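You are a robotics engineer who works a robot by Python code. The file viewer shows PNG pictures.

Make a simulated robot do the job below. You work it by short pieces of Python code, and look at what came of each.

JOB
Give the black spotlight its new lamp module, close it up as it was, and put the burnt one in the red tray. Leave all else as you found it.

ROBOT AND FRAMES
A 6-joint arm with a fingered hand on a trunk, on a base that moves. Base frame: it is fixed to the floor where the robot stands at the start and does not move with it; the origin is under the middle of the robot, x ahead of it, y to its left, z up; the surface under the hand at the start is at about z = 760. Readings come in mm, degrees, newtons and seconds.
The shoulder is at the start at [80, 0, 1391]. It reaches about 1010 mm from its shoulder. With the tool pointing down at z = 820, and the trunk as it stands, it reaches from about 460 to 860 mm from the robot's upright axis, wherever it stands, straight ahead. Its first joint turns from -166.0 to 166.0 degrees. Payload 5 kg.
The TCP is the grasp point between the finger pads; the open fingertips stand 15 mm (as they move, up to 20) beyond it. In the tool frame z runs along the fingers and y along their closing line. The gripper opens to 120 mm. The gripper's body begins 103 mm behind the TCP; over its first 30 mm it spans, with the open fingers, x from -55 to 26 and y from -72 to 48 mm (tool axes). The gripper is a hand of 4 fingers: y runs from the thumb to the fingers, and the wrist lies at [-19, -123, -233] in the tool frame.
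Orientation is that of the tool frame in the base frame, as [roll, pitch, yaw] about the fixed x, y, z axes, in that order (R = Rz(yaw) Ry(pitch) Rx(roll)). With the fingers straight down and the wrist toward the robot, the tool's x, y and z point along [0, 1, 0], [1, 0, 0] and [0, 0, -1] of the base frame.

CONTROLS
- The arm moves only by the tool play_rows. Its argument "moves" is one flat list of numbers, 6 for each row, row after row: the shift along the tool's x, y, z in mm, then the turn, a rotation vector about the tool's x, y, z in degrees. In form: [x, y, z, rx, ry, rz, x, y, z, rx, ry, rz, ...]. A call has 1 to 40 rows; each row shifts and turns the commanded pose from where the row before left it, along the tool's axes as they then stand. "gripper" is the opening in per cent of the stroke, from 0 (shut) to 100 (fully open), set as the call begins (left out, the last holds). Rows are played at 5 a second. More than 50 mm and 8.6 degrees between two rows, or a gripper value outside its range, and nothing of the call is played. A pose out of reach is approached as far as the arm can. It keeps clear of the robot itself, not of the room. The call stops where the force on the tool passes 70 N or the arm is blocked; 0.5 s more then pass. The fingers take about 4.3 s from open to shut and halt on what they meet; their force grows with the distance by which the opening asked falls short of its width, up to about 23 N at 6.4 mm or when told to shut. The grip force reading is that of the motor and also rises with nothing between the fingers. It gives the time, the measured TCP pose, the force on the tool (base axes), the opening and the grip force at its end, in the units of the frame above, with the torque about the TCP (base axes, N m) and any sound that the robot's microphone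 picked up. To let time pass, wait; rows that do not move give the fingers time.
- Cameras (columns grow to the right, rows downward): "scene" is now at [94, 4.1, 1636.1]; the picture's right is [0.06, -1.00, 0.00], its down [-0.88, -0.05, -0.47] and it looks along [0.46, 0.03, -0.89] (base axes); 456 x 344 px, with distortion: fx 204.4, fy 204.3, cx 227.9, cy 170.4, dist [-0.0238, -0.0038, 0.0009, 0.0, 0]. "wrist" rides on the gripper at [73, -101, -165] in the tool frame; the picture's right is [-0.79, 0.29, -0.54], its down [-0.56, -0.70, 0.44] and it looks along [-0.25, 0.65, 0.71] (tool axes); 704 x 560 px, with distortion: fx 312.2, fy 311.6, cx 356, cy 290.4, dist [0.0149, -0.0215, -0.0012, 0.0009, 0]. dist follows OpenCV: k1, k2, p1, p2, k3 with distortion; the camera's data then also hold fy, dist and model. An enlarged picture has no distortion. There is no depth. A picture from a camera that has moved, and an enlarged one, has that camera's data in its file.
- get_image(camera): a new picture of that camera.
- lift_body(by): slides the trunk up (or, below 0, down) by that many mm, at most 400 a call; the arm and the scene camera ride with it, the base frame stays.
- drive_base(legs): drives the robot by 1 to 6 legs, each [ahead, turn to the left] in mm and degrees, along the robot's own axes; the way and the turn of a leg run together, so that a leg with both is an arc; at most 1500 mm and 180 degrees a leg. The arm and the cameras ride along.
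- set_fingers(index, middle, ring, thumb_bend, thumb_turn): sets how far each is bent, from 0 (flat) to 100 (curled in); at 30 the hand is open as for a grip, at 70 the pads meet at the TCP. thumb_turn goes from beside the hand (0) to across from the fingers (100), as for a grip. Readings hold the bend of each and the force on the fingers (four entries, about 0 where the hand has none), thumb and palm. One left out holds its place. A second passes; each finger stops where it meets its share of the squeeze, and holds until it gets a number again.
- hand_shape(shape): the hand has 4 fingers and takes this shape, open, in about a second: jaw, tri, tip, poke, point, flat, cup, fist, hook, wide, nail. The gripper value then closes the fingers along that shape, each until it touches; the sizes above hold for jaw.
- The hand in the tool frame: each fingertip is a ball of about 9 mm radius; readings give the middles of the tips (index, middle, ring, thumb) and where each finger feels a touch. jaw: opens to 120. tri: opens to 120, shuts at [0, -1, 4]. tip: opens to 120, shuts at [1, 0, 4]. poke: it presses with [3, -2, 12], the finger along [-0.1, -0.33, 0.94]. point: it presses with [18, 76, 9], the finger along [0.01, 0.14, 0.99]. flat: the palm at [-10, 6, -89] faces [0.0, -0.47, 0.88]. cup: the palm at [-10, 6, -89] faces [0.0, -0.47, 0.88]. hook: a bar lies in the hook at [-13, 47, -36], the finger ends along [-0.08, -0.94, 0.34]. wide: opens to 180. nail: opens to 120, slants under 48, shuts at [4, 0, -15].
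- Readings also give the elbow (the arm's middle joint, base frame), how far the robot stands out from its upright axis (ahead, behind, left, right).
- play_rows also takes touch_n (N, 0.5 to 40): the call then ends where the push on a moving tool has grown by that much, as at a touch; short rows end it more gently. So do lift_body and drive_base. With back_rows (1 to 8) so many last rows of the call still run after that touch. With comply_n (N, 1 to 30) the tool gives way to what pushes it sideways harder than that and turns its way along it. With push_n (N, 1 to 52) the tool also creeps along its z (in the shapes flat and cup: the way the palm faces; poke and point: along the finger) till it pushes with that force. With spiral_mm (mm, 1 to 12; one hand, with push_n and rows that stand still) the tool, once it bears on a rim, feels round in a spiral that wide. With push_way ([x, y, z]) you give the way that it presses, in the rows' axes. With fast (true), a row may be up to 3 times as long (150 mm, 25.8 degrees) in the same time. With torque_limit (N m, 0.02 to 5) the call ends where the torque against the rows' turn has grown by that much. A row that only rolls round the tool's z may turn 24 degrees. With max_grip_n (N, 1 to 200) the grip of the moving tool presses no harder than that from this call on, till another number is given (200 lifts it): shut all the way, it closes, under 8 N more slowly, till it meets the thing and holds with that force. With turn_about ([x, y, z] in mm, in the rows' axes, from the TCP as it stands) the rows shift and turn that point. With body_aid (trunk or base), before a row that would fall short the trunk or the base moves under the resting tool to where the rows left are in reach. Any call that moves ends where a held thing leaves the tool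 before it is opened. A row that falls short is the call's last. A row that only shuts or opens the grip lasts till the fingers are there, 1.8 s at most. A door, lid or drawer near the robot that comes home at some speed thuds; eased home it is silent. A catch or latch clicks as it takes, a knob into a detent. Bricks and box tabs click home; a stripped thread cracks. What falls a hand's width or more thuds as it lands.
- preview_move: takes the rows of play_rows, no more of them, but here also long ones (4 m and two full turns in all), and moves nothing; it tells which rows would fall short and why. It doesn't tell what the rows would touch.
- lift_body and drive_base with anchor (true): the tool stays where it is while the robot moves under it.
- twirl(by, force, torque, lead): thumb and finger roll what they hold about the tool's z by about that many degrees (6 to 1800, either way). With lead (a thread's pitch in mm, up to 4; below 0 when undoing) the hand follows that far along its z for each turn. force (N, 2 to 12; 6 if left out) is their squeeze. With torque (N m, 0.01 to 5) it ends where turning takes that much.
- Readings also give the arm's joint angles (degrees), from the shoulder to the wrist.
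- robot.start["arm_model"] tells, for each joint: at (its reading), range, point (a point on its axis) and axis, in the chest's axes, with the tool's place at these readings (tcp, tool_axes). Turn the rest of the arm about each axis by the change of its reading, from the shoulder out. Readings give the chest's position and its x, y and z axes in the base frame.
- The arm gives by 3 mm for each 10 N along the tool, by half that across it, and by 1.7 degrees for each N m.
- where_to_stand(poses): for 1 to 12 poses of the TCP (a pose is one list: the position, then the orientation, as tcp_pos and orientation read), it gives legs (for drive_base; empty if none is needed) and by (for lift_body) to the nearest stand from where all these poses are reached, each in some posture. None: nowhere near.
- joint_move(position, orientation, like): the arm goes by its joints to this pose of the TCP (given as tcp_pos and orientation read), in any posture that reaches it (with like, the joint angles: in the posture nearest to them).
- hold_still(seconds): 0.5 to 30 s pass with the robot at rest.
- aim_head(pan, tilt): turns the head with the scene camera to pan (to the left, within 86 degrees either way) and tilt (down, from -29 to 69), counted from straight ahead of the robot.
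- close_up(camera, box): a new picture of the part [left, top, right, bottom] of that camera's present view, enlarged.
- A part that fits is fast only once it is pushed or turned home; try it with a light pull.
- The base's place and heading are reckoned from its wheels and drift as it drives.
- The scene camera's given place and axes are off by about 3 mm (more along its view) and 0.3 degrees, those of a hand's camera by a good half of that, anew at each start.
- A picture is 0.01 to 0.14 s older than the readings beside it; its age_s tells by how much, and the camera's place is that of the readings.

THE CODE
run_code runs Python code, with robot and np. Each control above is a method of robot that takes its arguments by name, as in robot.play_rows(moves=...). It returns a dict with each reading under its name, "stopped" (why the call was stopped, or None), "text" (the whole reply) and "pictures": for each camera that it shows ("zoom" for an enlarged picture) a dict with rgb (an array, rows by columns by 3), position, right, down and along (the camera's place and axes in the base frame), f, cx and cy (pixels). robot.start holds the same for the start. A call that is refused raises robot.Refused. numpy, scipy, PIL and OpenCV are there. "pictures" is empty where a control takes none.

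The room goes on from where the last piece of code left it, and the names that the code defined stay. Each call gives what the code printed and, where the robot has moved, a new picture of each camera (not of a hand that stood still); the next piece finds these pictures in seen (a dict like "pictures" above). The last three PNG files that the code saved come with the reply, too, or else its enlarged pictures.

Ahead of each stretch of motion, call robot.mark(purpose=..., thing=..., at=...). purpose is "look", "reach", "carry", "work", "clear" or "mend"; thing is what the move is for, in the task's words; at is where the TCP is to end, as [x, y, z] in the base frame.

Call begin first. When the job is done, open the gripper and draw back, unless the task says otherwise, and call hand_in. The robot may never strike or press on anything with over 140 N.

Request:
begin()

```text
The code runs in /workdir/runs/start0.
time: 0.0
tcp_pos: [626.7, 343.9, 898.3]
orientation: [-179.9, -0.1, 90.0]
contact_force: [0.0, 0.0, 0.5]
wrist_torque: [0.01, 0.01, -0.03]
gripper_width: 119.7
finger_force: 0.0
shape: jaw
bend: [30.0, 30.0, 30.0, 30.0, 97.0]
finger forces: [0.1, 0.1, 0.0, 0.0, 0.0, 0.0]
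fingertips: [[7.9, 67.9, 4.5], [-14.1, 69.3, 4.7], [-35.4, 68.9, 0.2], [-0.1, -69.1, 2.1]]
joint angles: [-37.4, 24.6, 0.0, 87.9, -21.7, -82.2, 34.5]
elbow: [244.0, 126.8, 1036.0]
trunk travel left (down, up): [-670.0, 170.0]
robot x, y, heading: [0.4, -0.1, -0.1]
stands out: [719.0, 296.0, 435.0, 338.0]
chest position: [0.2, 0.2, 1391.5]
chest axes: [[1.0, 0.0, -0.0001], [0.0, 1.0, -0.0001], [0.0001, 0.0001, 1.0]]
head pan, tilt: [3.6, 62.2]
at 0 s; pictures: scene, wrist
```

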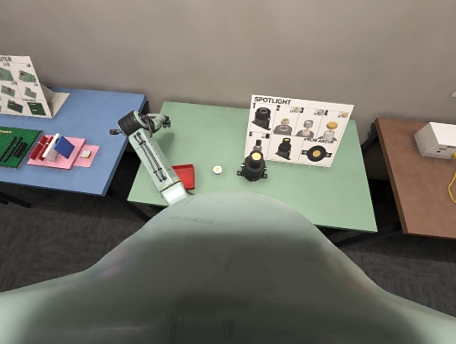

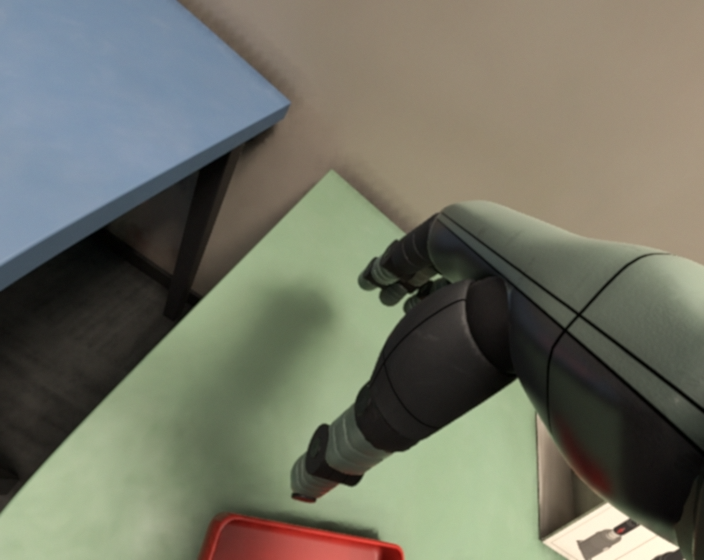

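```python
from PIL import Image
def zoom(cam, box, name):
    r=robot.close_up(camera=cam, box=box)
    p=r['pictures']['zoom']
    Image.fromarray(p['rgb']).save(name)
    return p
z1=zoom('scene',[240,88,360,178],'a.png')
z2=zoom('scene',[225,140,285,190],'b.png')
z3=zoom('scene',[165,145,235,200],'c.png')
print(z1['rgb'].shape, {k:v for k,v in z1.items() if k!='rgb'})
print(robot.start['arm_model'])
print({k:v for k,v in robot.start.items() if k not in('pictures','text','arm_model')})
```

```text
(347, 456, 3) {'position': array([  94. ,    4.1, 1636.1]), 'right': array([ 6.190e-02, -9.981e-01,  1.000e-04]), 'down': array([-0.8833, -0.0549, -0.4656]), 'along': array([ 0.4648,  0.0287, -0.885 ]), 'f': 763.0, 'cx': -45.4, 'cy': 315.8, 'age_s': 0.028}
{'at': [-37.44, 24.63, 0.0, 87.88, -21.67, -82.19, 34.54], 'range': [[-164.0, 164.0], [-66.0, 124.0], [0.0, 0.0], [2.0, 147.0], [-164.0, 164.0], [-115.0, 115.0], [-172.0, 172.0]], 'point': [[79.9, -0.2, 105.1], [79.9, -0.2, 0.1], [120.3, 30.8, -110.9], [242.6, 124.4, -353.8], [334.1, 194.5, -348.0], [503.6, 324.3, -259.5], [545.7, 324.3, -315.4]], 'axis': [[0.0001, 0.0001, -1.0], [0.608, -0.7939, 0.0], [0.0, 0.0, 0.0], [0.608, -0.7939, 0.0], [0.7335, 0.5616, 0.3829], [0.4528, -0.8238, 0.341], [0.6019, 0.0002, -0.7986]], 'slides': [False, False, False, False, False, False, False], 'tcp': [626.6, 343.8, -492.5], 'tool_axes': [[-0.0001, 1.0, 0.0003], [1.0, 0.0001, 0.0001], [0.0001, 0.0003, -1.0]]}
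{'stopped': None, 'time': 0.0, 'tcp_pos': [626.7, 343.9, 898.3], 'orientation': [-179.9, -0.1, 90.0], 'contact_force': [0.0, 0.0, 0.5], 'wrist_torque': [0.01, 0.01, -0.03], 'gripper_width': 119.7, 'finger_force': 0.0, 'shape': 'jaw', 'bend': [30.0, 30.0, 30.0, 30.0, 97.0], 'finger forces': [0.1, 0.1, 0.0, 0.0, 0.0, 0.0], 'fingertips': [[7.9, 67.9, 4.5], [-14.1, 69.3, 4.7], [-35.4, 68.9, 0.2], [-0.1, -69.1, 2.1]], 'joint angles': [-37.4, 24.6, 0.0, 87.9, -21.7, -82.2, 34.5], 'elbow': [244.0, 126.8, 1036.0], 'trunk travel left (down, up)': [-670.0, 170.0], 'robot x, y, heading': [0.4, -0.1, -0.1], 'stands out': [719.0, 296.0, 435.0, 338.0], 'chest position': [0.2, 0.2, 1391.5], 'chest axes': [[1.0, 0.0, -0.0001], [0.0, 1.0, -0.0001], [0.0001, 0.0001, 1.0]], 'head pan, tilt': [3.6, 62.2]}
at 0 s; pictures: a.png, b.png, c.png
```

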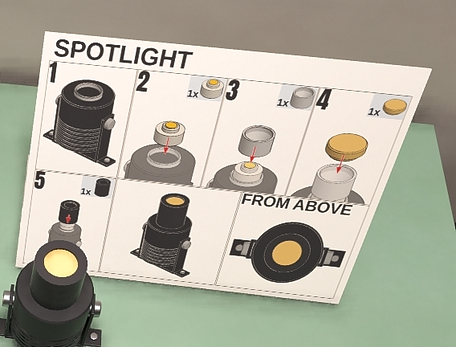

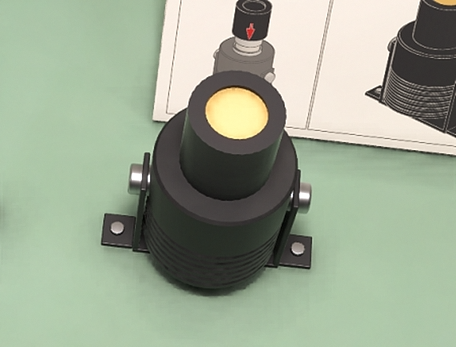

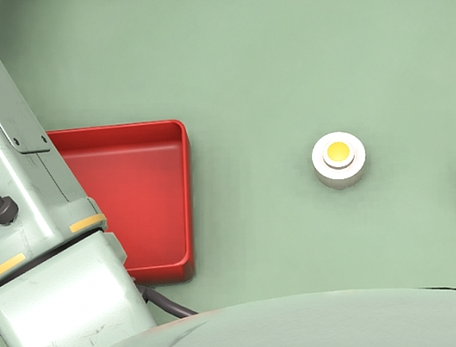

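```python
def zoom(cam, box, name, s=2):
    r=robot.close_up(camera=cam, box=box)
    p=r['pictures']['zoom']
    im=Image.fromarray(p['rgb'])
    im=im.resize((int(im.width*s),int(im.height*s)),Image.BICUBIC)
    im.save(name)
    return p
z=zoom('scene',[246,98,302,140],'a.png')
z=zoom('scene',[292,102,348,144],'b.png')
z=zoom('scene',[243,127,299,169],'c.png')
```

```text
at 0 s; pictures: a.png, b.png, c.png
```

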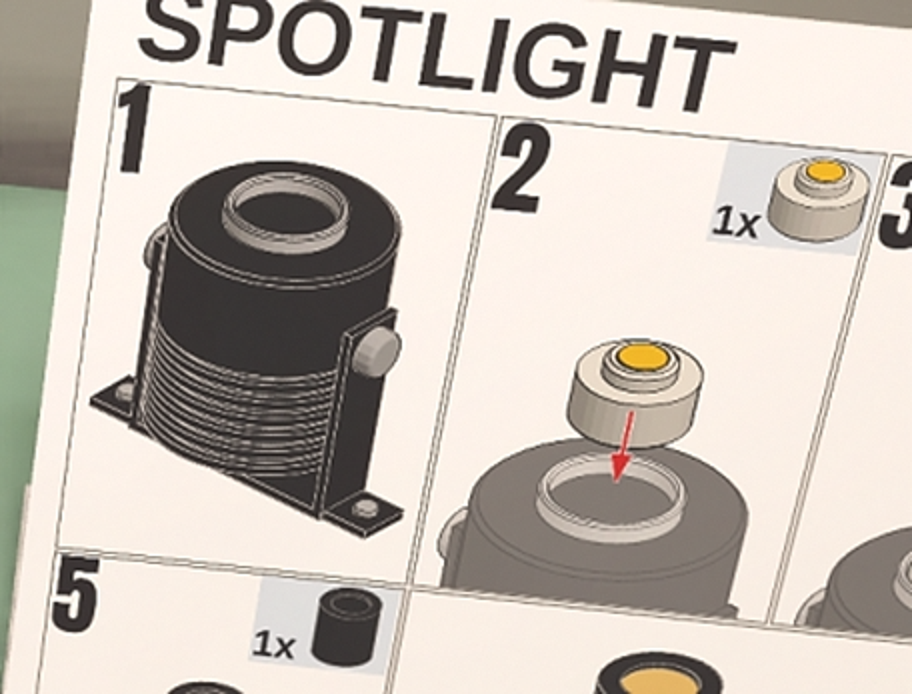

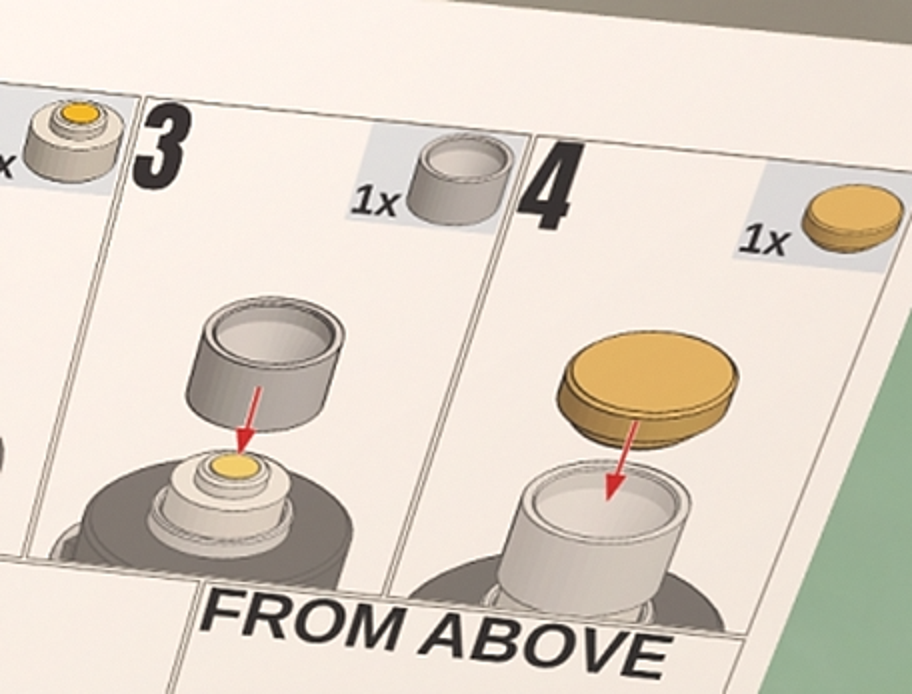

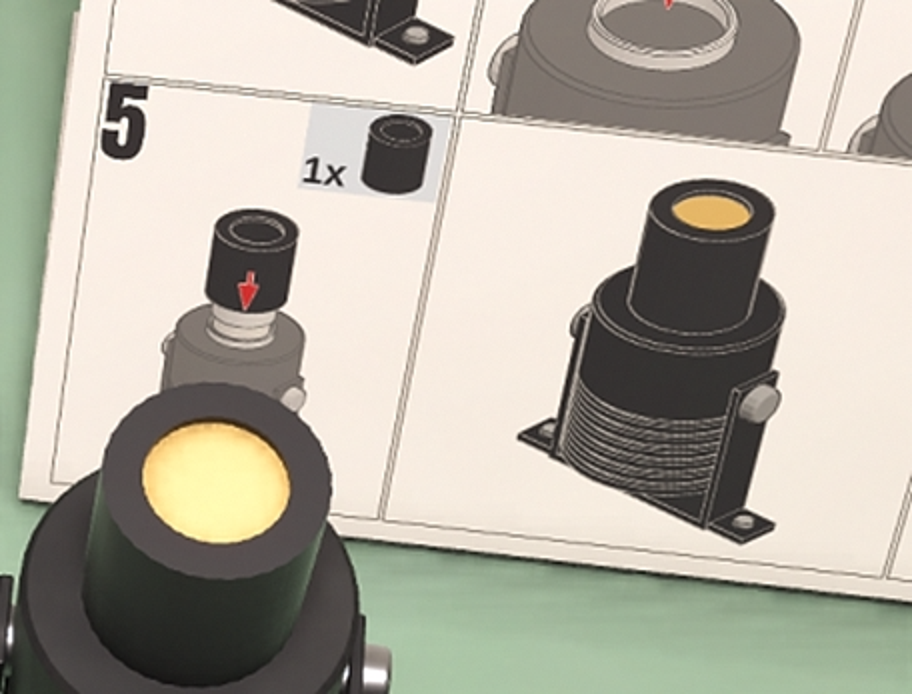

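```python
import cv2
from scipy.spatial.transform import Rotation as Rot
def ray(p,u,v):
    if 'dist' in p and p.get('dist') is not None:
        K=np.array([[p['f'],0,p['cx']],[0,p.get('fy',p['f']),p['cy']],[0,0,1]])
        x,y=cv2.undistortPoints(np.array([[[u,v]]],float),K,np.array(p['dist'],float))[0,0]
    else:
        x=(u-p['cx'])/p['f']; y=(v-p['cy'])/p['f']
    d=np.array(p['right'])*x+np.array(p['down'])*y+np.array(p['along'])
    return np.array(p['position'],float),d/np.linalg.norm(d)
def onz(p,u,v,z):
    o,d=ray(p,u,v); return o+d*(z-o[2])/d[2]
def proj(p,P):
    P=np.atleast_2d(P)-np.array(p['position'])
    c=np.stack([P@np.array(p['right']),P@np.array(p['down']),P@np.array(p['along'])],1)
    if 'dist' in p and p.get('dist') is not None:
        K=np.array([[p['f'],0,p['cx']],[0,p.get('fy',p['f']),p['cy']],[0,0,1]])
        return cv2.projectPoints(c,np.zeros(3),np.zeros(3),K,np.array(p['dist'],float))[0][:,0]
    return np.stack([c[:,0]/c[:,2]*p['f']+p['cx'],c[:,1]/c[:,2]*p['f']+p['cy']],1)
S0=zoom('scene',[229,147,281,186],'a.png')
M0=zoom('scene',[198,155,238,185],'b.png')
T0=zoom('scene',[120,90,390,250],'c.png')
for p in (S0,M0,T0): print(p['rgb'].shape,p['f'],p['cx'],p['cy'])
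print({k:v for k,v in robot.start['pictures']['wrist'].items() if k!='rgb'})
```

```text
(347, 456, 3) 1790.1 -10.1 207.6
(347, 456, 3) 2329.1 340.6 177.8
(347, 456, 3) 338.8 180.9 174.4
{'position': array([ 525.1,  416.5, 1062.8]), 'right': array([ 0.2893, -0.7885,  0.5427]), 'down': array([-0.7006, -0.5608, -0.4412]), 'along': array([ 0.6522, -0.2525, -0.7147]), 'f': 312.2, 'cx': 356.0, 'cy': 290.4, 'fy': 311.6, 'dist': array([ 0.0149, -0.0215, -0.0012,  0.0009,  0.    ]), 'model': 'radial', 'age_s': 0.034}
at 0 s; pictures: a.png, b.png, c.png
```

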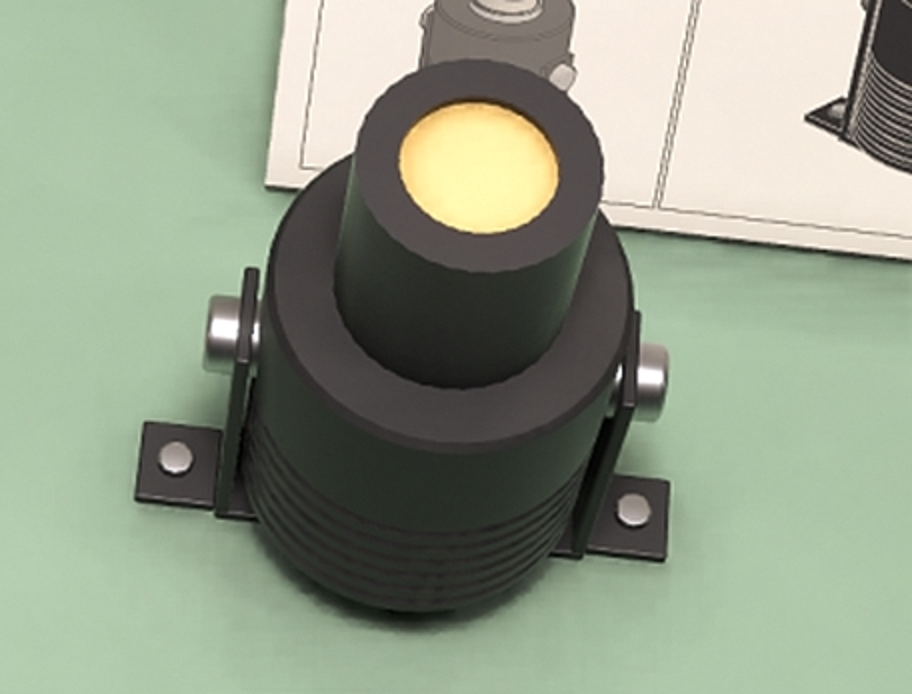

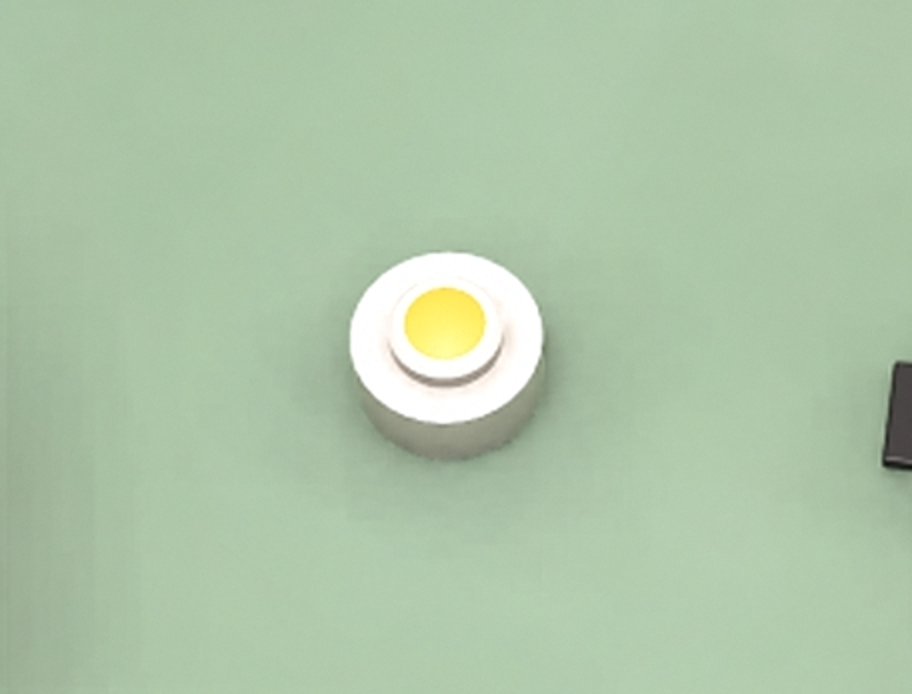

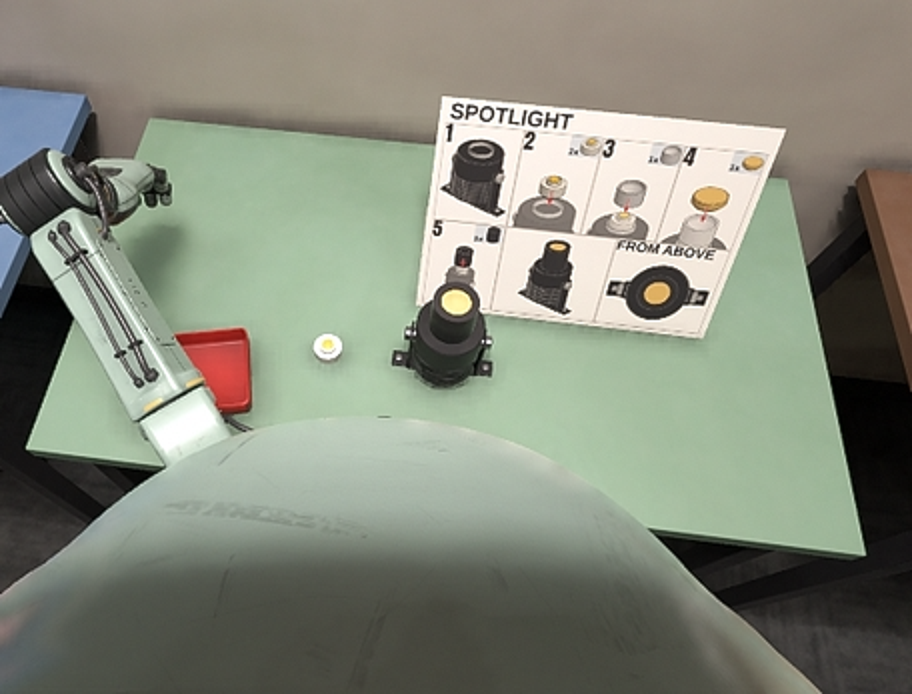

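```python
def D(u,v,s=2): return ((u+0.5)/s-0.5,(v+0.5)/s-0.5)
np.set_printoptions(precision=1,suppress=True)
b1=onz(S0,*D(175,458),766);b2=onz(S0,*D(633,510),766)
print('bolts',b1,b2,(b1+b2)/2)
for z in (860,870,880,890,900,910,920,930,940):
    print(z,'cap top',onz(S0,*D(480,166),z), np.linalg.norm(onz(S0,*D(356,160),z)-onz(S0,*D(604,172),z)), 'body top',onz(S0,*D(452,296),z),np.linalg.norm(onz(S0,*D(268,286),z)-onz(S0,*D(635,306),z)))
for z in (760,770,775,780,785):
    print(z,'mod top',onz(M0,*D(446,337),z),np.linalg.norm(onz(M0,*D(350,337),z)-onz(M0,*D(543,337),z)),'bottom front',onz(M0,*D(450,459),z))
for n,uv in dict(tl=(151,119),bl=(26,451),br=(865,553),tr=(788,180),cardl=(417,305),cardr=(704,338),tray1=(250,333),tray2=(250,411)).items(): print(n,onz(T0,*D(*uv),760))
W0=robot.start['pictures']['wrist']
def tri(*rs):
    A=np.zeros((3,3));b=np.zeros(3)
    for o,d in rs:
        M=np.eye(3)-np.outer(d,d);A+=M;b+=M@o
    P=np.linalg.solve(A,b)
    return P,[round(float(np.linalg.norm(np.cross(P-o,d))),1) for o,d in rs]
print(tri(ray(T0,*D(151,119)),ray(W0,332,169)))
print(onz(W0,332,169,760), onz(W0,218,514,785), onz(W0,402,546,785))
```

```text
bolts [541.2 -21.5 766. ] [ 533.1 -145.9  766. ] [537.2 -83.7 766. ]
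860 cap top [581.1 -93.1 860. ] 62.93245258186068 body top [542.6 -86.  860. ] 91.33736535540332
870 cap top [574.8 -91.9 870. ] 62.12157186311491 body top [536.8 -84.9 870. ] 90.16048911064873
880 cap top [568.5 -90.6 880. ] 61.310691144369116 body top [531.  -83.7 880. ] 88.98361286589413
890 cap top [562.3 -89.4 890. ] 60.49981042562332 body top [525.2 -82.5 890. ] 87.80673662113956
900 cap top [556.  -88.1 900. ] 59.68892970687755 body top [519.4 -81.4 900. ] 86.62986037638497
910 cap top [549.7 -86.8 910. ] 58.87804898813175 body top [513.7 -80.2 910. ] 85.45298413163039
920 cap top [543.4 -85.6 920. ] 58.06716826938595 body top [507.9 -79.1 920. ] 84.27610788687579
930 cap top [537.2 -84.3 930. ] 57.25628755064017 body top [502.1 -77.9 930. ] 83.0992316421212
940 cap top [530.9 -83.1 940. ] 56.445406831894374 body top [496.3 -76.7 940. ] 81.92235539736663
760 mod top [555.6  82.9 760. ] 41.104572531226424 bottom front [526.7  79.6 760. ]
770 mod top [550.3  82.  770. ] 40.63539581017603 bottom front [521.8  78.7 770. ]
775 mod top [547.7  81.5 775. ] 40.40080744965082 bottom front [519.3  78.3 775. ]
780 mod top [545.1  81.1 780. ] 40.166219089125605 bottom front [516.9  77.9 780. ]
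785 mod top [542.4  80.7 785. ] 39.93163072860041 bottom front [514.4  77.4 785. ]
tl [992.9 436.4 760. ]
bl [370.6 477.3 760. ]
br [ 303.6 -618.4  760. ]
tr [ 919.7 -662.3  760. ]
cardl [634.8 -45.4 760. ]
cardr [ 604.1 -469.   760. ]
tray1 [571. 200. 760.]
tray2 [447.4 182.8 760. ]
(array([982. , 430.6, 768.4]), [1.9, 1.9])
[992.  429.9 760. ] [529.2 349.6 785. ] [558.1 185.5 785. ]
at 0 s; pictures: none, as the robot has not moved
```

```python
last=dict(robot.start)
def Rm(o): return Rot.from_euler('xyz',o,degrees=True).as_matrix()
def Rdown(yaw=90): return Rm([180,0,yaw])
def show(r,keys=('time','stopped','tcp_pos','orientation','contact_force','wrist_torque','gripper_width','finger_force','finger forces','fingertips','joint angles')):
    print({k:r.get(k) for k in keys})
def upd(r):
    global last
    last=r; return r
def mkrows(pts,R1=None,vmax=40,acc=12,blend=30,p0=None,R0=None,vend=None):
    p0=np.array(last['tcp_pos'] if p0 is None else p0,float)
    R0=Rm(last['orientation']) if R0 is None else R0
    R1=R0 if R1 is None else R1
    P=[p0]+[np.array(p,float) for p in pts]
    dense=[P[0]]
    for i in range(1,len(P)-1):
        a,b,c=P[i-1],P[i],P[i+1]
        la,lc=np.linalg.norm(b-a),np.linalg.norm(c-b)
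        bl=blend[i-1] if hasattr(blend,'__len__') else blend
        s=b+(a-b)/la*min(bl,la*(0.95 if i==1 else 0.5)); e=b+(c-b)/lc*min(bl,lc*(0.95 if i==len(P)-2 else 0.5))
        for t in np.linspace(0,1,20): dense.append((1-t)**2*s+2*t*(1-t)*b+t*t*e)
    dense.append(P[-1]); dense=np.array(dense)
    s=np.r_[0,np.cumsum(np.linalg.norm(np.diff(dense,axis=0),axis=1))]; L=s[-1]
    rv=Rot.from_matrix(R0.T@R1).as_rotvec()
    ang=np.degrees(np.linalg.norm(rv))
    n=1
    while True:
        v=np.minimum(vmax,np.minimum(acc*np.arange(1,n+1),acc*np.arange(n,0,-1)))
        if v.sum()>=L and ang*v.max()/v.sum()<8: break
        n+=1
    ss=np.r_[0,np.cumsum(v)]/v.sum()
    Q=np.stack([np.interp(ss*L,s,dense[:,k]) for k in range(3)],1)
    rows=[]
    for i in range(n):
        Ri=R0@Rot.from_rotvec(rv*ss[i]).as_matrix()
        rows+=list(Ri.T@(Q[i+1]-Q[i]))+list(np.degrees(rv*(ss[i+1]-ss[i])))
    return [round(float(x),3) for x in rows]
def go(pts,R1=None,vmax=40,acc=12,blend=30,still=0,**kw):
    rows=mkrows(pts,R1,vmax,acc,blend)+[0]*6*still
    r=upd(robot.play_rows(moves=rows,**kw)); show(r); return r
def prev(pts,R1=None):
    r=robot.preview_move(moves=mkrows(pts,R1,vmax=48,acc=48)); print(r['text'])
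prev([[600,250,1000],[537,-84,1000],[537,-84,880]],Rdown())
prev([[600,250,1000],[537,-84,1020],[525,-235,1000],[525,-235,800]],Rdown())
prev([[546,81,900],[546,81,780],[650,80,790],[520,260,800]],Rdown())
print(robot.where_to_stand(poses=[[537,-84,1020,180,0,90],[537,-84,880,180,0,90],[546,81,775,180,0,90],[525,-235,800,180,0,90],[510,270,785,180,0,90],[660,80,785,180,0,90]]))
```

```text
every row is in reach
fingertips at the last pose, as now bent (base frame): [[605.0, -76.0, 877.0], [606.0, -98.0, 876.0], [606.0, -120.0, 881.0], [468.0, -84.0, 879.0]]
every row is in reach
fingertips at the last pose, as now bent (base frame): [[594.0, -227.0, 797.0], [595.0, -249.0, 797.0], [595.0, -271.0, 802.0], [457.0, -235.0, 799.0]]
every row is in reach
fingertips at the last pose, as now bent (base frame): [[588.0, 268.0, 796.0], [589.0, 246.0, 795.0], [589.0, 224.0, 800.0], [451.0, 260.0, 798.0]]
{'stopped': None, 'text': 'legs: []\nby: 0.0', 'legs': [], 'by': 0.0, 'pictures': {}}
at 0 s; pictures: scene, wrist
```

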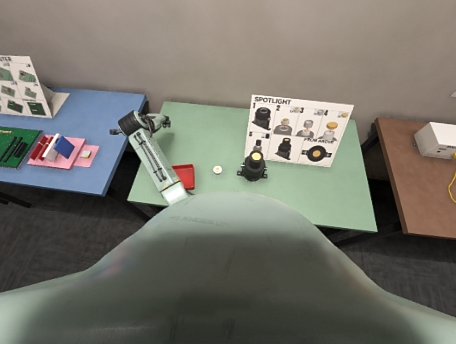

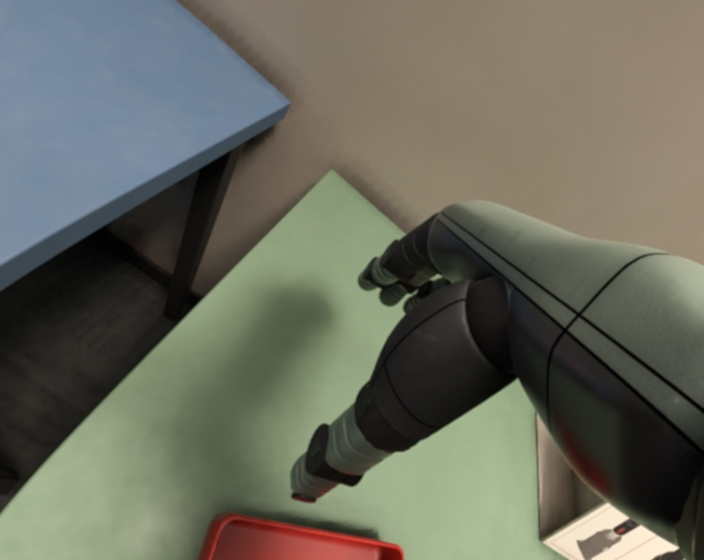

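```python
for z in (900,930,960,990,1020):
    a=onz(T0,*D(443,97),z);b=onz(T0,*D(786,129),z);print(z,a,b,np.linalg.norm(a-b))
```

```text
900 [922.6 -68.  900. ] [ 887.4 -575.5  900. ] 508.6481119634143
930 [888.8 -65.1 930. ] [ 855.1 -551.8  930. ] 487.91798920984485
960 [855.1 -62.1 960. ] [ 822.7 -528.2  960. ] 467.18786645627546
990 [821.3 -59.2 990. ] [ 790.4 -504.6  990. ] 446.45774370270607
1020 [ 787.5  -56.3 1020. ] [ 758.1 -481.  1020. ] 425.7276209491368
at 0 s; pictures: none, as the robot has not moved
```

```python
robot.mark(purpose='reach',thing='black sleeve of the spotlight',at=[537,-84,912])
r=upd(robot.hand_shape(shape='tri')); show(r)
r=go([[590,200,975],[537,-83,975]],Rdown(),vmax=45,acc=15,blend=100,gripper=75)
print(r['text'])
```

```text
{'time': 0.9, 'stopped': None, 'tcp_pos': [626.6, 343.9, 898.4], 'orientation': [-179.9, -0.1, 90.0], 'contact_force': [0.1, 0.2, 0.2], 'wrist_torque': [-0.02, -0.03, 0.02], 'gripper_width': 118.2, 'finger_force': 0.1, 'finger forces': [0.0, 0.0, 0.0, 0.0, 0.0, 0.0], 'fingertips': [[10.7, 67.7, 3.9], [-10.9, 69.2, 3.9], [-32.4, -8.0, -63.0], [0.1, -69.7, 1.5]], 'joint angles': [-37.5, 24.6, 0.0, 87.9, -21.7, -82.2, 34.6]}
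{'time': 4.0, 'stopped': None, 'tcp_pos': [536.5, -87.1, 975.7], 'orientation': [-179.9, -0.2, 90.0], 'contact_force': [-1.3, 0.5, -0.6], 'wrist_torque': [-0.05, 0.0, 0.01], 'gripper_width': 89.4, 'finger_force': 0.0, 'finger forces': [0.0, 0.0, 0.1, 0.0, 0.0, 0.0], 'fingertips': [[11.2, 53.9, 5.0], [-12.0, 52.8, 4.9], [-32.9, -8.7, -65.7], [-0.1, -54.5, 3.3]], 'joint angles': [17.6, 6.6, 0.0, 129.3, 10.7, -100.0, -12.3]}
time: 4.0
tcp_pos: [536.5, -87.1, 975.7]
orientation: [-179.9, -0.2, 90.0]
contact_force: [-1.3, 0.5, -0.6]
wrist_torque: [-0.05, 0.0, 0.01]
gripper_width: 89.4
finger_force: 0.0
shape: tri
bend: [40.0, 40.0, 95.0, 41.0, 99.0]
finger forces: [0.0, 0.0, 0.1, 0.0, 0.0, 0.0]
fingertips: [[11.2, 53.9, 5.0], [-12.0, 52.8, 4.9], [-32.9, -8.7, -65.7], [-0.1, -54.5, 3.3]]
joint angles: [17.6, 6.6, 0.0, 129.3, 10.7, -100.0, -12.3]
elbow: [161.1, -26.7, 988.7]
joints allow a turn about the tool's z of: [70.0, -50.0]
trunk travel left (down, up): [-670.0, 170.0]
robot x, y, heading: [0.4, -0.1, -0.1]
stands out: [624.0, 296.0, 338.0, 338.0]
chest position: [0.1, -0.1, 1391.5]
chest axes: [[1.0, 0.0, 0.0], [0.0, 1.0, 0.0001], [0.0, -0.0001, 1.0]]
head pan, tilt: [3.6, 62.2]
at 4 s; pictures: scene, wrist
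```

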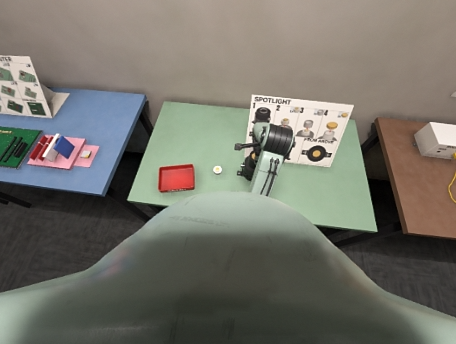

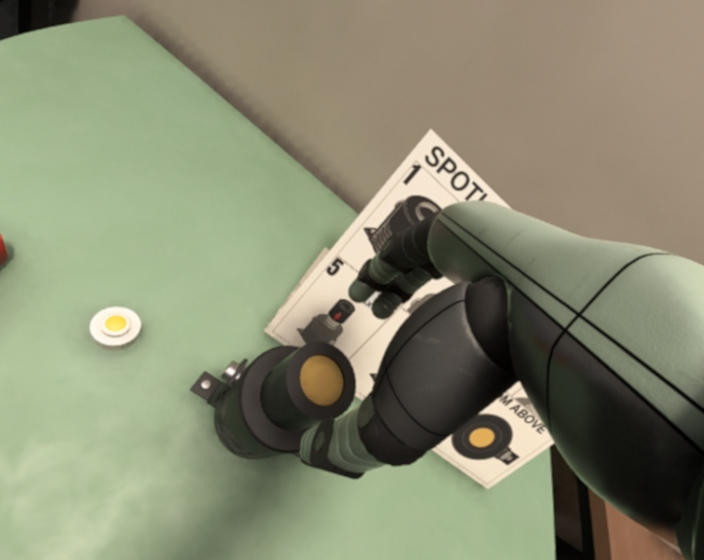

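```python
r=robot.get_image(camera='wrist'); print(r['text']); W1=r['pictures']['wrist']; print(W1['position'])
W1s=zoom('wrist',[180,320,370,470],'a.png',1.5)
W1m=zoom('wrist',[60,285,175,375],'b.png',1.5)
Tr=zoom('scene',[145,150,225,210],'c.png')
print(W1s['rgb'].shape)
```

```text
taken
[ 435.3  -13.3 1140.7]
(563, 704, 3)
at 4 s; pictures: a.png, b.png, c.png
```

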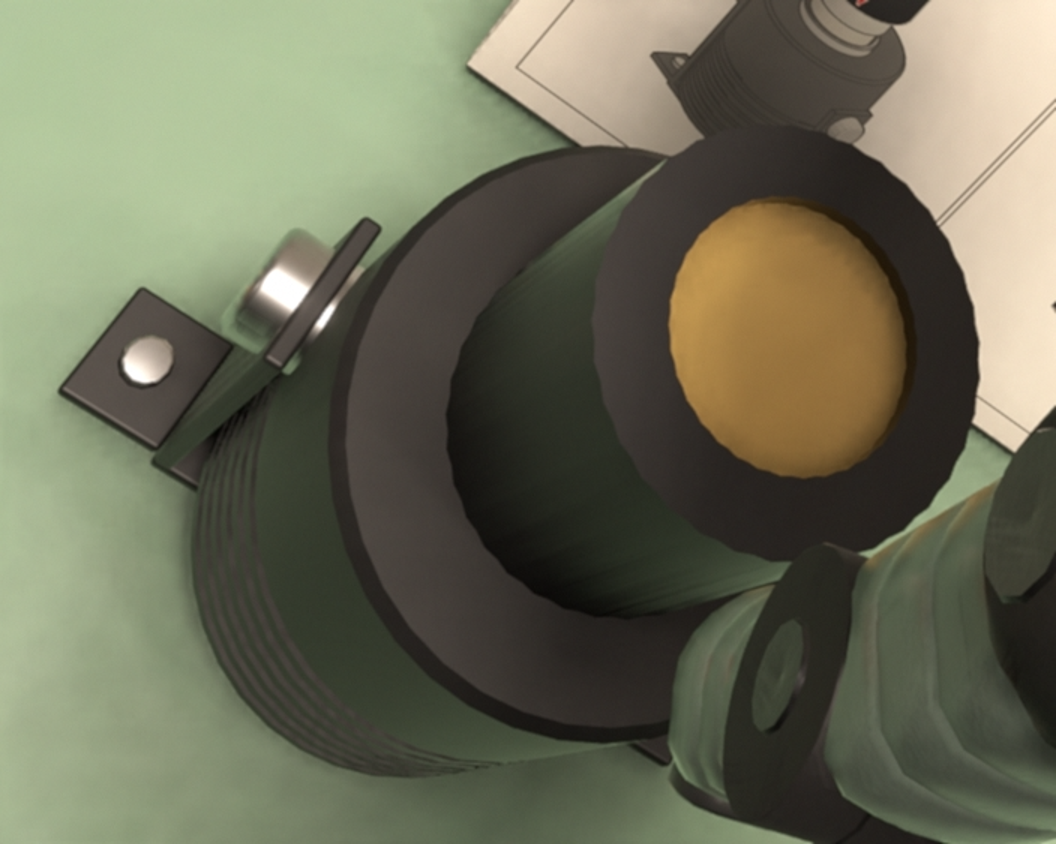

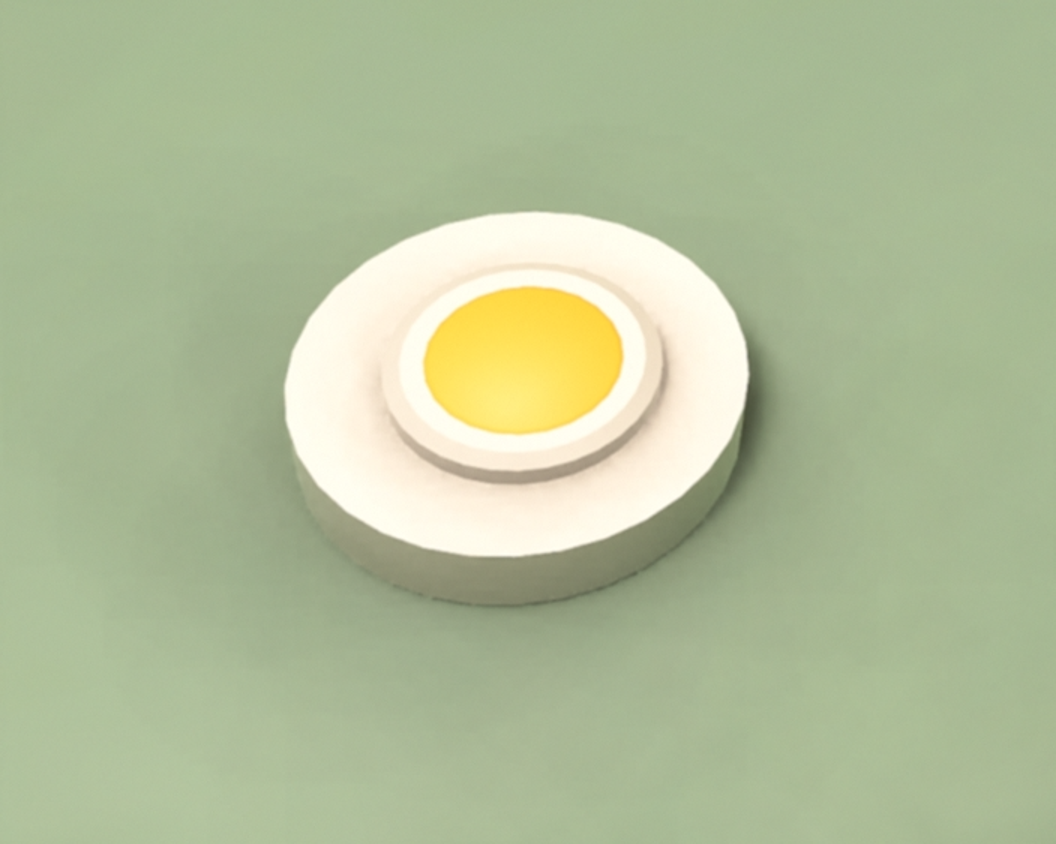

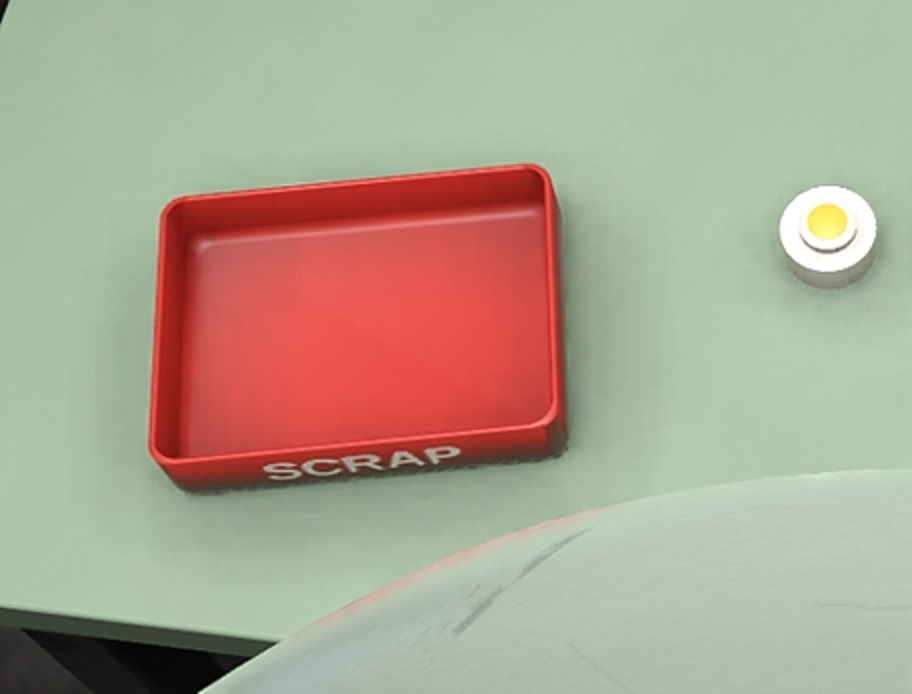

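```python
from scipy.optimize import least_squares
from scipy.ndimage import map_coordinates, gaussian_filter
def circ2(P):
    P=np.array(P)[:,:2]
    A=np.c_[2*P,np.ones(len(P))]; s=np.linalg.lstsq(A,(P**2).sum(1),rcond=None)[0]
    x0=[s[0],s[1],np.sqrt(s[2]+s[0]**2+s[1]**2)]
    f=least_squares(lambda x:np.linalg.norm(P-x[:2],axis=1)-x[2],x0,loss='soft_l1',f_scale=0.2)
    return np.round(f.x,2),round(float(np.std(f.fun)),2)
def fitc(p,pts,z,s=1.5): return circ2([onz(p,*D(u,v,s),z) for u,v in pts])
np.set_printoptions(precision=2,suppress=True)
capW=[(593,320),(604,245),(640,183),(700,138),(770,124),(850,143),(920,200),(965,280),(979,370),(960,460),(905,528),(790,561),(700,530),(635,465),(603,390)]
capbW=[(447,420),(456,350),(490,297),(455,490),(490,555),(550,601),(620,617),(690,609)]
capS=[(356,160),(375,105),(425,69),(480,59),(540,73),(585,112),(604,170),(587,225),(540,260),(480,272),(420,258),(372,215)]
capbS=[(334,290),(348,335),(390,372),(450,390),(510,378),(555,347)]
for z in (920,925,930,935): print('cap top',z,fitc(W1s,capW,z),fitc(S0,capS,z,2))
for z in (860,865,870,875): print('cap bot',z,fitc(W1s,capbW,z),fitc(S0,capbS,z,2))
modW=[(285,392),(310,318),(380,251),(460,219),(535,211),(620,226),(700,273),(740,330),(748,380),(725,448),(660,513),(580,547),(500,556),(410,540),(335,495),(295,440)]
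modS=[(350,337),(375,281),(446,252),(515,278),(543,337),(515,398),(446,423),(378,398)]
for z in (772,777,782,787): print('mod',z,fitc(W1m,modW,z),fitc(M0,modS,z,2))
modbW=[(310,515),(360,565),(430,597),(500,604),(570,596),(640,570),(700,522)]
for z in (755,760,765): print('modb',z,fitc(W1m,modbW,z))
print('bolt',tri(ray(W1s,*D(147,359,1.5)),ray(S0,*D(175,457))))
print('card',tri(ray(W1s,*D(468,66,1.5)),ray(S0,*D(266,185))))
for z in (785,790,795): print([onz(Tr,*D(*uv),z) for uv in [(163,199),(549,162),(558,422),(148,464)]])
print([onz(Tr,*D(*uv),760) for uv in [(178,495),(570,458)]])
```

```text
cap top 920 (array([540.11, -93.77,  30.75]), 0.13) (array([544.03, -85.6 ,  29.24]), 0.38)
cap top 925 (array([537.74, -91.95,  30.05]), 0.13) (array([540.89, -84.97,  29.04]), 0.38)
cap top 930 (array([535.36, -90.13,  29.35]), 0.13) (array([537.74, -84.35,  28.83]), 0.38)
cap top 935 (array([532.99, -88.3 ,  28.66]), 0.13) (array([534.6 , -83.72,  28.63]), 0.38)
cap bot 860 (array([540.4 , -94.  ,  31.32]), 0.3) (array([545.73, -86.1 ,  29.87]), 0.33)
cap bot 865 (array([538.54, -92.56,  30.76]), 0.3) (array([542.82, -85.51,  29.68]), 0.33)
cap bot 870 (array([536.67, -91.13,  30.21]), 0.29) (array([539.91, -84.93,  29.49]), 0.33)
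cap bot 875 (array([534.8 , -89.69,  29.65]), 0.28) (array([537.  , -84.35,  29.3 ]), 0.33)
mod 772 (array([545.53,  78.29,  20.49]), 0.19) (array([549.33,  81.71,  20.29]), 0.17)
mod 777 (array([544.04,  77.05,  20.21]), 0.19) (array([546.7 ,  81.26,  20.18]), 0.17)
mod 782 (array([542.54,  75.81,  19.93]), 0.18) (array([544.06,  80.81,  20.06]), 0.17)
mod 787 (array([541.05,  74.56,  19.66]), 0.18) (array([541.43,  80.36,  19.94]), 0.17)
modb 755 (array([545.59,  78.39,  20.72]), 0.07)
modb 760 (array([544.16,  77.2 ,  20.45]), 0.07)
modb 765 (array([542.73,  76.01,  20.18]), 0.06)
bolt (array([535.14, -23.58, 778.69]), [2.4, 2.4])
card (array([603.37, -43.51, 810.93]), [2.0, 2.0])
[array([539.03, 359.48, 785.  ]), array([566.71, 200.77, 785.  ]), array([448.73, 180.37, 785.  ]), array([420.86, 339.31, 785.  ])]
[array([536.41, 357.39, 790.  ]), array([563.93, 199.61, 790.  ]), array([446.65, 179.33, 790.  ]), array([418.94, 337.34, 790.  ])]
[array([533.8, 355.3, 795. ]), array([561.16, 198.46, 795.  ]), array([444.56, 178.29, 795.  ]), array([417.02, 335.36, 795.  ])]
[array([417.93, 334.1 , 760.  ]), array([443.69, 178.47, 760.  ])]
at 4 s; pictures: none, as the robot has not moved
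```

```python
r=robot.preview_move(moves=[0]*6); print(r)
print(np.array(last['tcp_pos'])+np.array(last['fingertips'])@Rm(last['orientation']).T)
print(W1['right'],W1['along'],W1s['position'],seen['wrist']['position'],last['pictures'].get('wrist',{}).get('position'))
```

```text
{'stopped': None, 'text': 'every row is in reach\nfingertips at the last pose, as now bent (base frame): [[591.0, -72.0, 971.0], [590.0, -95.0, 971.0], [529.0, -116.0, 1041.0], [482.0, -83.0, 973.0]]', 'every row is in reach': '', 'fingertips at the last pose, as now bent (base frame)': [[591.0, -72.0, 971.0], [590.0, -95.0, 971.0], [529.0, -116.0, 1041.0], [482.0, -83.0, 973.0]], 'pictures': {}}
[[ 590.39  -75.88  970.65]
 [ 589.29  -99.08  970.67]
 [ 527.91 -120.23 1041.3 ]
 [ 481.99  -87.19  972.49]]
[ 0.29 -0.79  0.54] [ 0.65 -0.25 -0.71] [ 435.3  -13.3 1140.7] [ 435.3  -13.3 1140.7] None
at 4 s; pictures: scene, wrist
```

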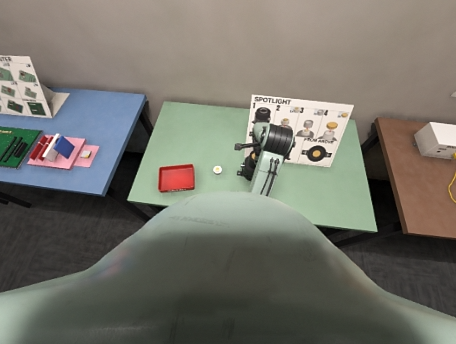

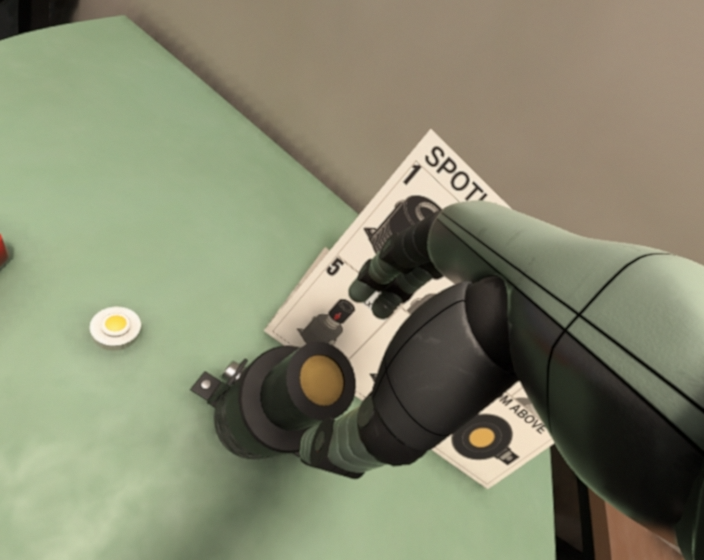

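```python
cmdp=np.array([537.,-83,975.6]); cmdR=Rdown()
def go(pts,R1=None,vmax=40,acc=10,blend=30,still=0,**kw):
    global cmdp,cmdR
    rows=mkrows(pts,R1,vmax,acc,blend,p0=cmdp,R0=cmdR)+[0]*6*still
    r=upd(robot.play_rows(moves=rows,**kw)); show(r)
    cmdp=np.array(pts[-1],float)
    if R1 is not None: cmdR=R1
    if r['stopped']: print('STOPPED - resync cmd')
    for k in r:
        if 'sound' in k or 'hear' in k or 'touch' in k: print(k,r[k])
    return r
def camR(p): return np.array([p['right'],p['down'],p['along']]).T
Rct=Rm(robot.start['orientation']).T@camR(W0); pct=Rm(robot.start['orientation']).T@(W0['position']-np.array(robot.start['tcp_pos']))
def tcp_from(p):
    R=camR(p)@Rct.T; return p['position']-R@pct,Rot.from_matrix(R).as_euler('xyz',degrees=True)
print(pct,tcp_from(W1))
r=go([[535.3,-89,950],[535.3,-89,914]],vmax=20,acc=6,blend=12,gripper=68)
print(r['text'])
W2s=zoom('wrist',[230,230,440,440],'a.png',1.5); print(tcp_from(W2s))
```

```text
[  72.89 -101.89 -164.2 ] (array([537.33, -85.44, 976.28]), array([179.96,  -0.24,  90.03]))
{'time': 5.7, 'stopped': None, 'tcp_pos': [536.2, -90.1, 913.5], 'orientation': [-179.9, -0.1, 90.0], 'contact_force': [0.1, -0.2, -0.4], 'wrist_torque': [-0.01, -0.01, -0.01], 'gripper_width': 82.3, 'finger_force': 0.0, 'finger forces': [0.1, 0.1, 0.0, 0.1, 0.0, 0.0], 'fingertips': [[11.7, 49.8, 5.4], [-11.7, 50.0, 4.9], [-32.9, -8.7, -65.7], [-0.1, -50.6, 3.7]], 'joint angles': [18.1, 1.5, 0.0, 123.3, 10.8, -89.2, -14.8]}
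time: 5.7
tcp_pos: [536.2, -90.1, 913.5]
orientation: [-179.9, -0.1, 90.0]
contact_force: [0.1, -0.2, -0.4]
wrist_torque: [-0.01, -0.01, -0.01]
gripper_width: 82.3
finger_force: 0.0
shape: tri
bend: [42.0, 43.0, 95.0, 43.0, 99.0]
finger forces: [0.1, 0.1, 0.0, 0.1, 0.0, 0.0]
fingertips: [[11.7, 49.8, 5.4], [-11.7, 50.0, 4.9], [-32.9, -8.7, -65.7], [-0.1, -50.6, 3.7]]
joint angles: [18.1, 1.5, 0.0, 123.3, 10.8, -89.2, -14.8]
elbow: [128.5, -15.7, 984.0]
joints allow a turn about the tool's z of: [80.0, -60.0]
trunk travel left (down, up): [-670.0, 170.0]
robot x, y, heading: [0.4, -0.1, -0.1]
stands out: [622.0, 296.0, 338.0, 338.0]
chest position: [0.2, -0.0, 1391.5]
chest axes: [[1.0, 0.0, 0.0], [0.0, 1.0, 0.0], [0.0, 0.0, 1.0]]
head pan, tilt: [3.6, 62.2]
(array([536.54, -88.66, 915.48]), array([-179.93,   -0.24,   89.97]))
at 6 s; pictures: scene, wrist, a.png
```

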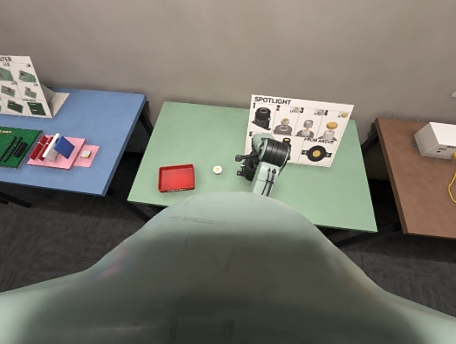

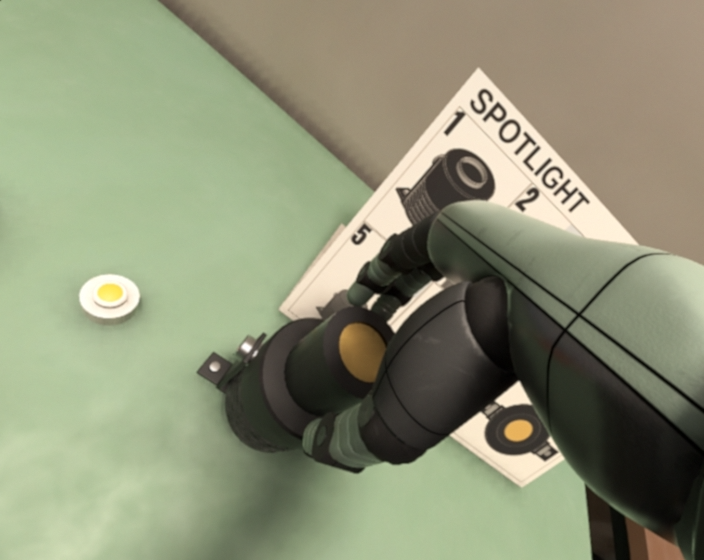

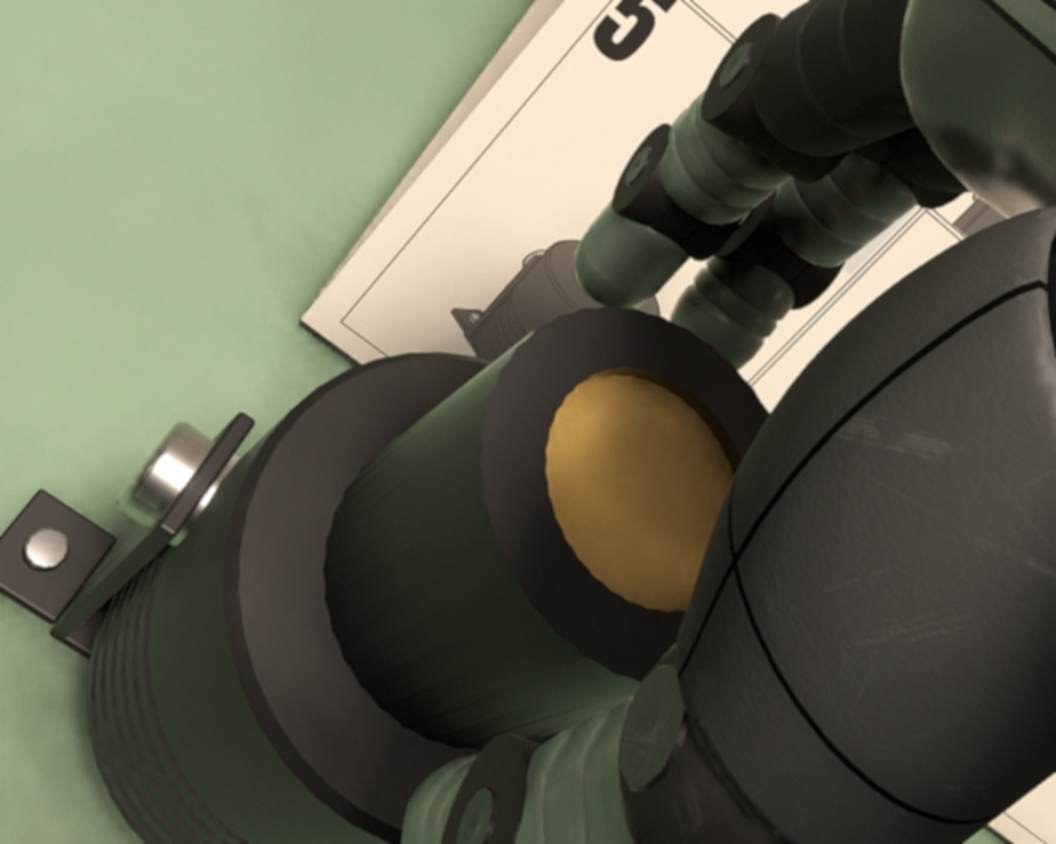

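```python
capW2=[(482,445),(490,390),(517,346),(555,318),(600,307),(660,318),(720,355),(760,402),(488,505),(513,570),(555,627),(600,662),(635,679)]
capbW2=[(324,575),(331,520),(352,482),(331,630),(360,685),(405,725),(460,746)]
for z in (920,925,930,935): print('cap top',z,fitc(W1s,capW,z),fitc(W2s,capW2,z))
for z in (865,870,875,880): print('cap bot',z,fitc(W1s,capbW,z),fitc(W2s,capbW2,z))
print('bolt',tri(ray(W1s,*D(147,359,1.5)),ray(W2s,*D(46,548,1.5))))
print('card',tri(ray(W1s,*D(468,66,1.5)),ray(W2s,*D(301,322,1.5))))
def tips(r=None):
    r=r or last
    return np.array(r['tcp_pos'])+np.array(r['fingertips'])@Rm(r['orientation']).T
print((proj(W2s,tips())+0.5)*1.5-0.5)
print(last['pictures'].keys())
```

```text
cap top 920 (array([540.11, -93.77,  30.75]), 0.13) (array([542.85, -94.8 ,  31.36]), 0.16)
cap top 925 (array([537.74, -91.95,  30.05]), 0.13) (array([539.48, -92.35,  30.38]), 0.15)
cap top 930 (array([535.36, -90.13,  29.35]), 0.13) (array([536.1, -89.9,  29.4]), 0.15)
cap top 935 (array([532.99, -88.3 ,  28.66]), 0.13) (array([532.73, -87.45,  28.43]), 0.14)
cap bot 865 (array([538.54, -92.56,  30.76]), 0.3) (array([538.71, -91.67,  29.99]), 0.12)
cap bot 870 (array([536.67, -91.13,  30.21]), 0.29) (array([536.3 , -89.92,  29.29]), 0.12)
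cap bot 875 (array([534.8 , -89.69,  29.65]), 0.28) (array([533.88, -88.17,  28.6 ]), 0.12)
cap bot 880 (array([532.93, -88.25,  29.09]), 0.28) (array([531.47, -86.42,  27.9 ]), 0.11)
bolt (array([539.61, -25.99, 762.49]), [0.6, 0.6])
card (array([629.84, -49.66, 761.31]), [0.5, 0.5])
[[ 610.    269.47]
 [ 707.07  334.64]
 [1056.49  552.99]
 [ 474.12  829.93]]
dict_keys([])
at 6 s; pictures: none, as the robot has not moved
```

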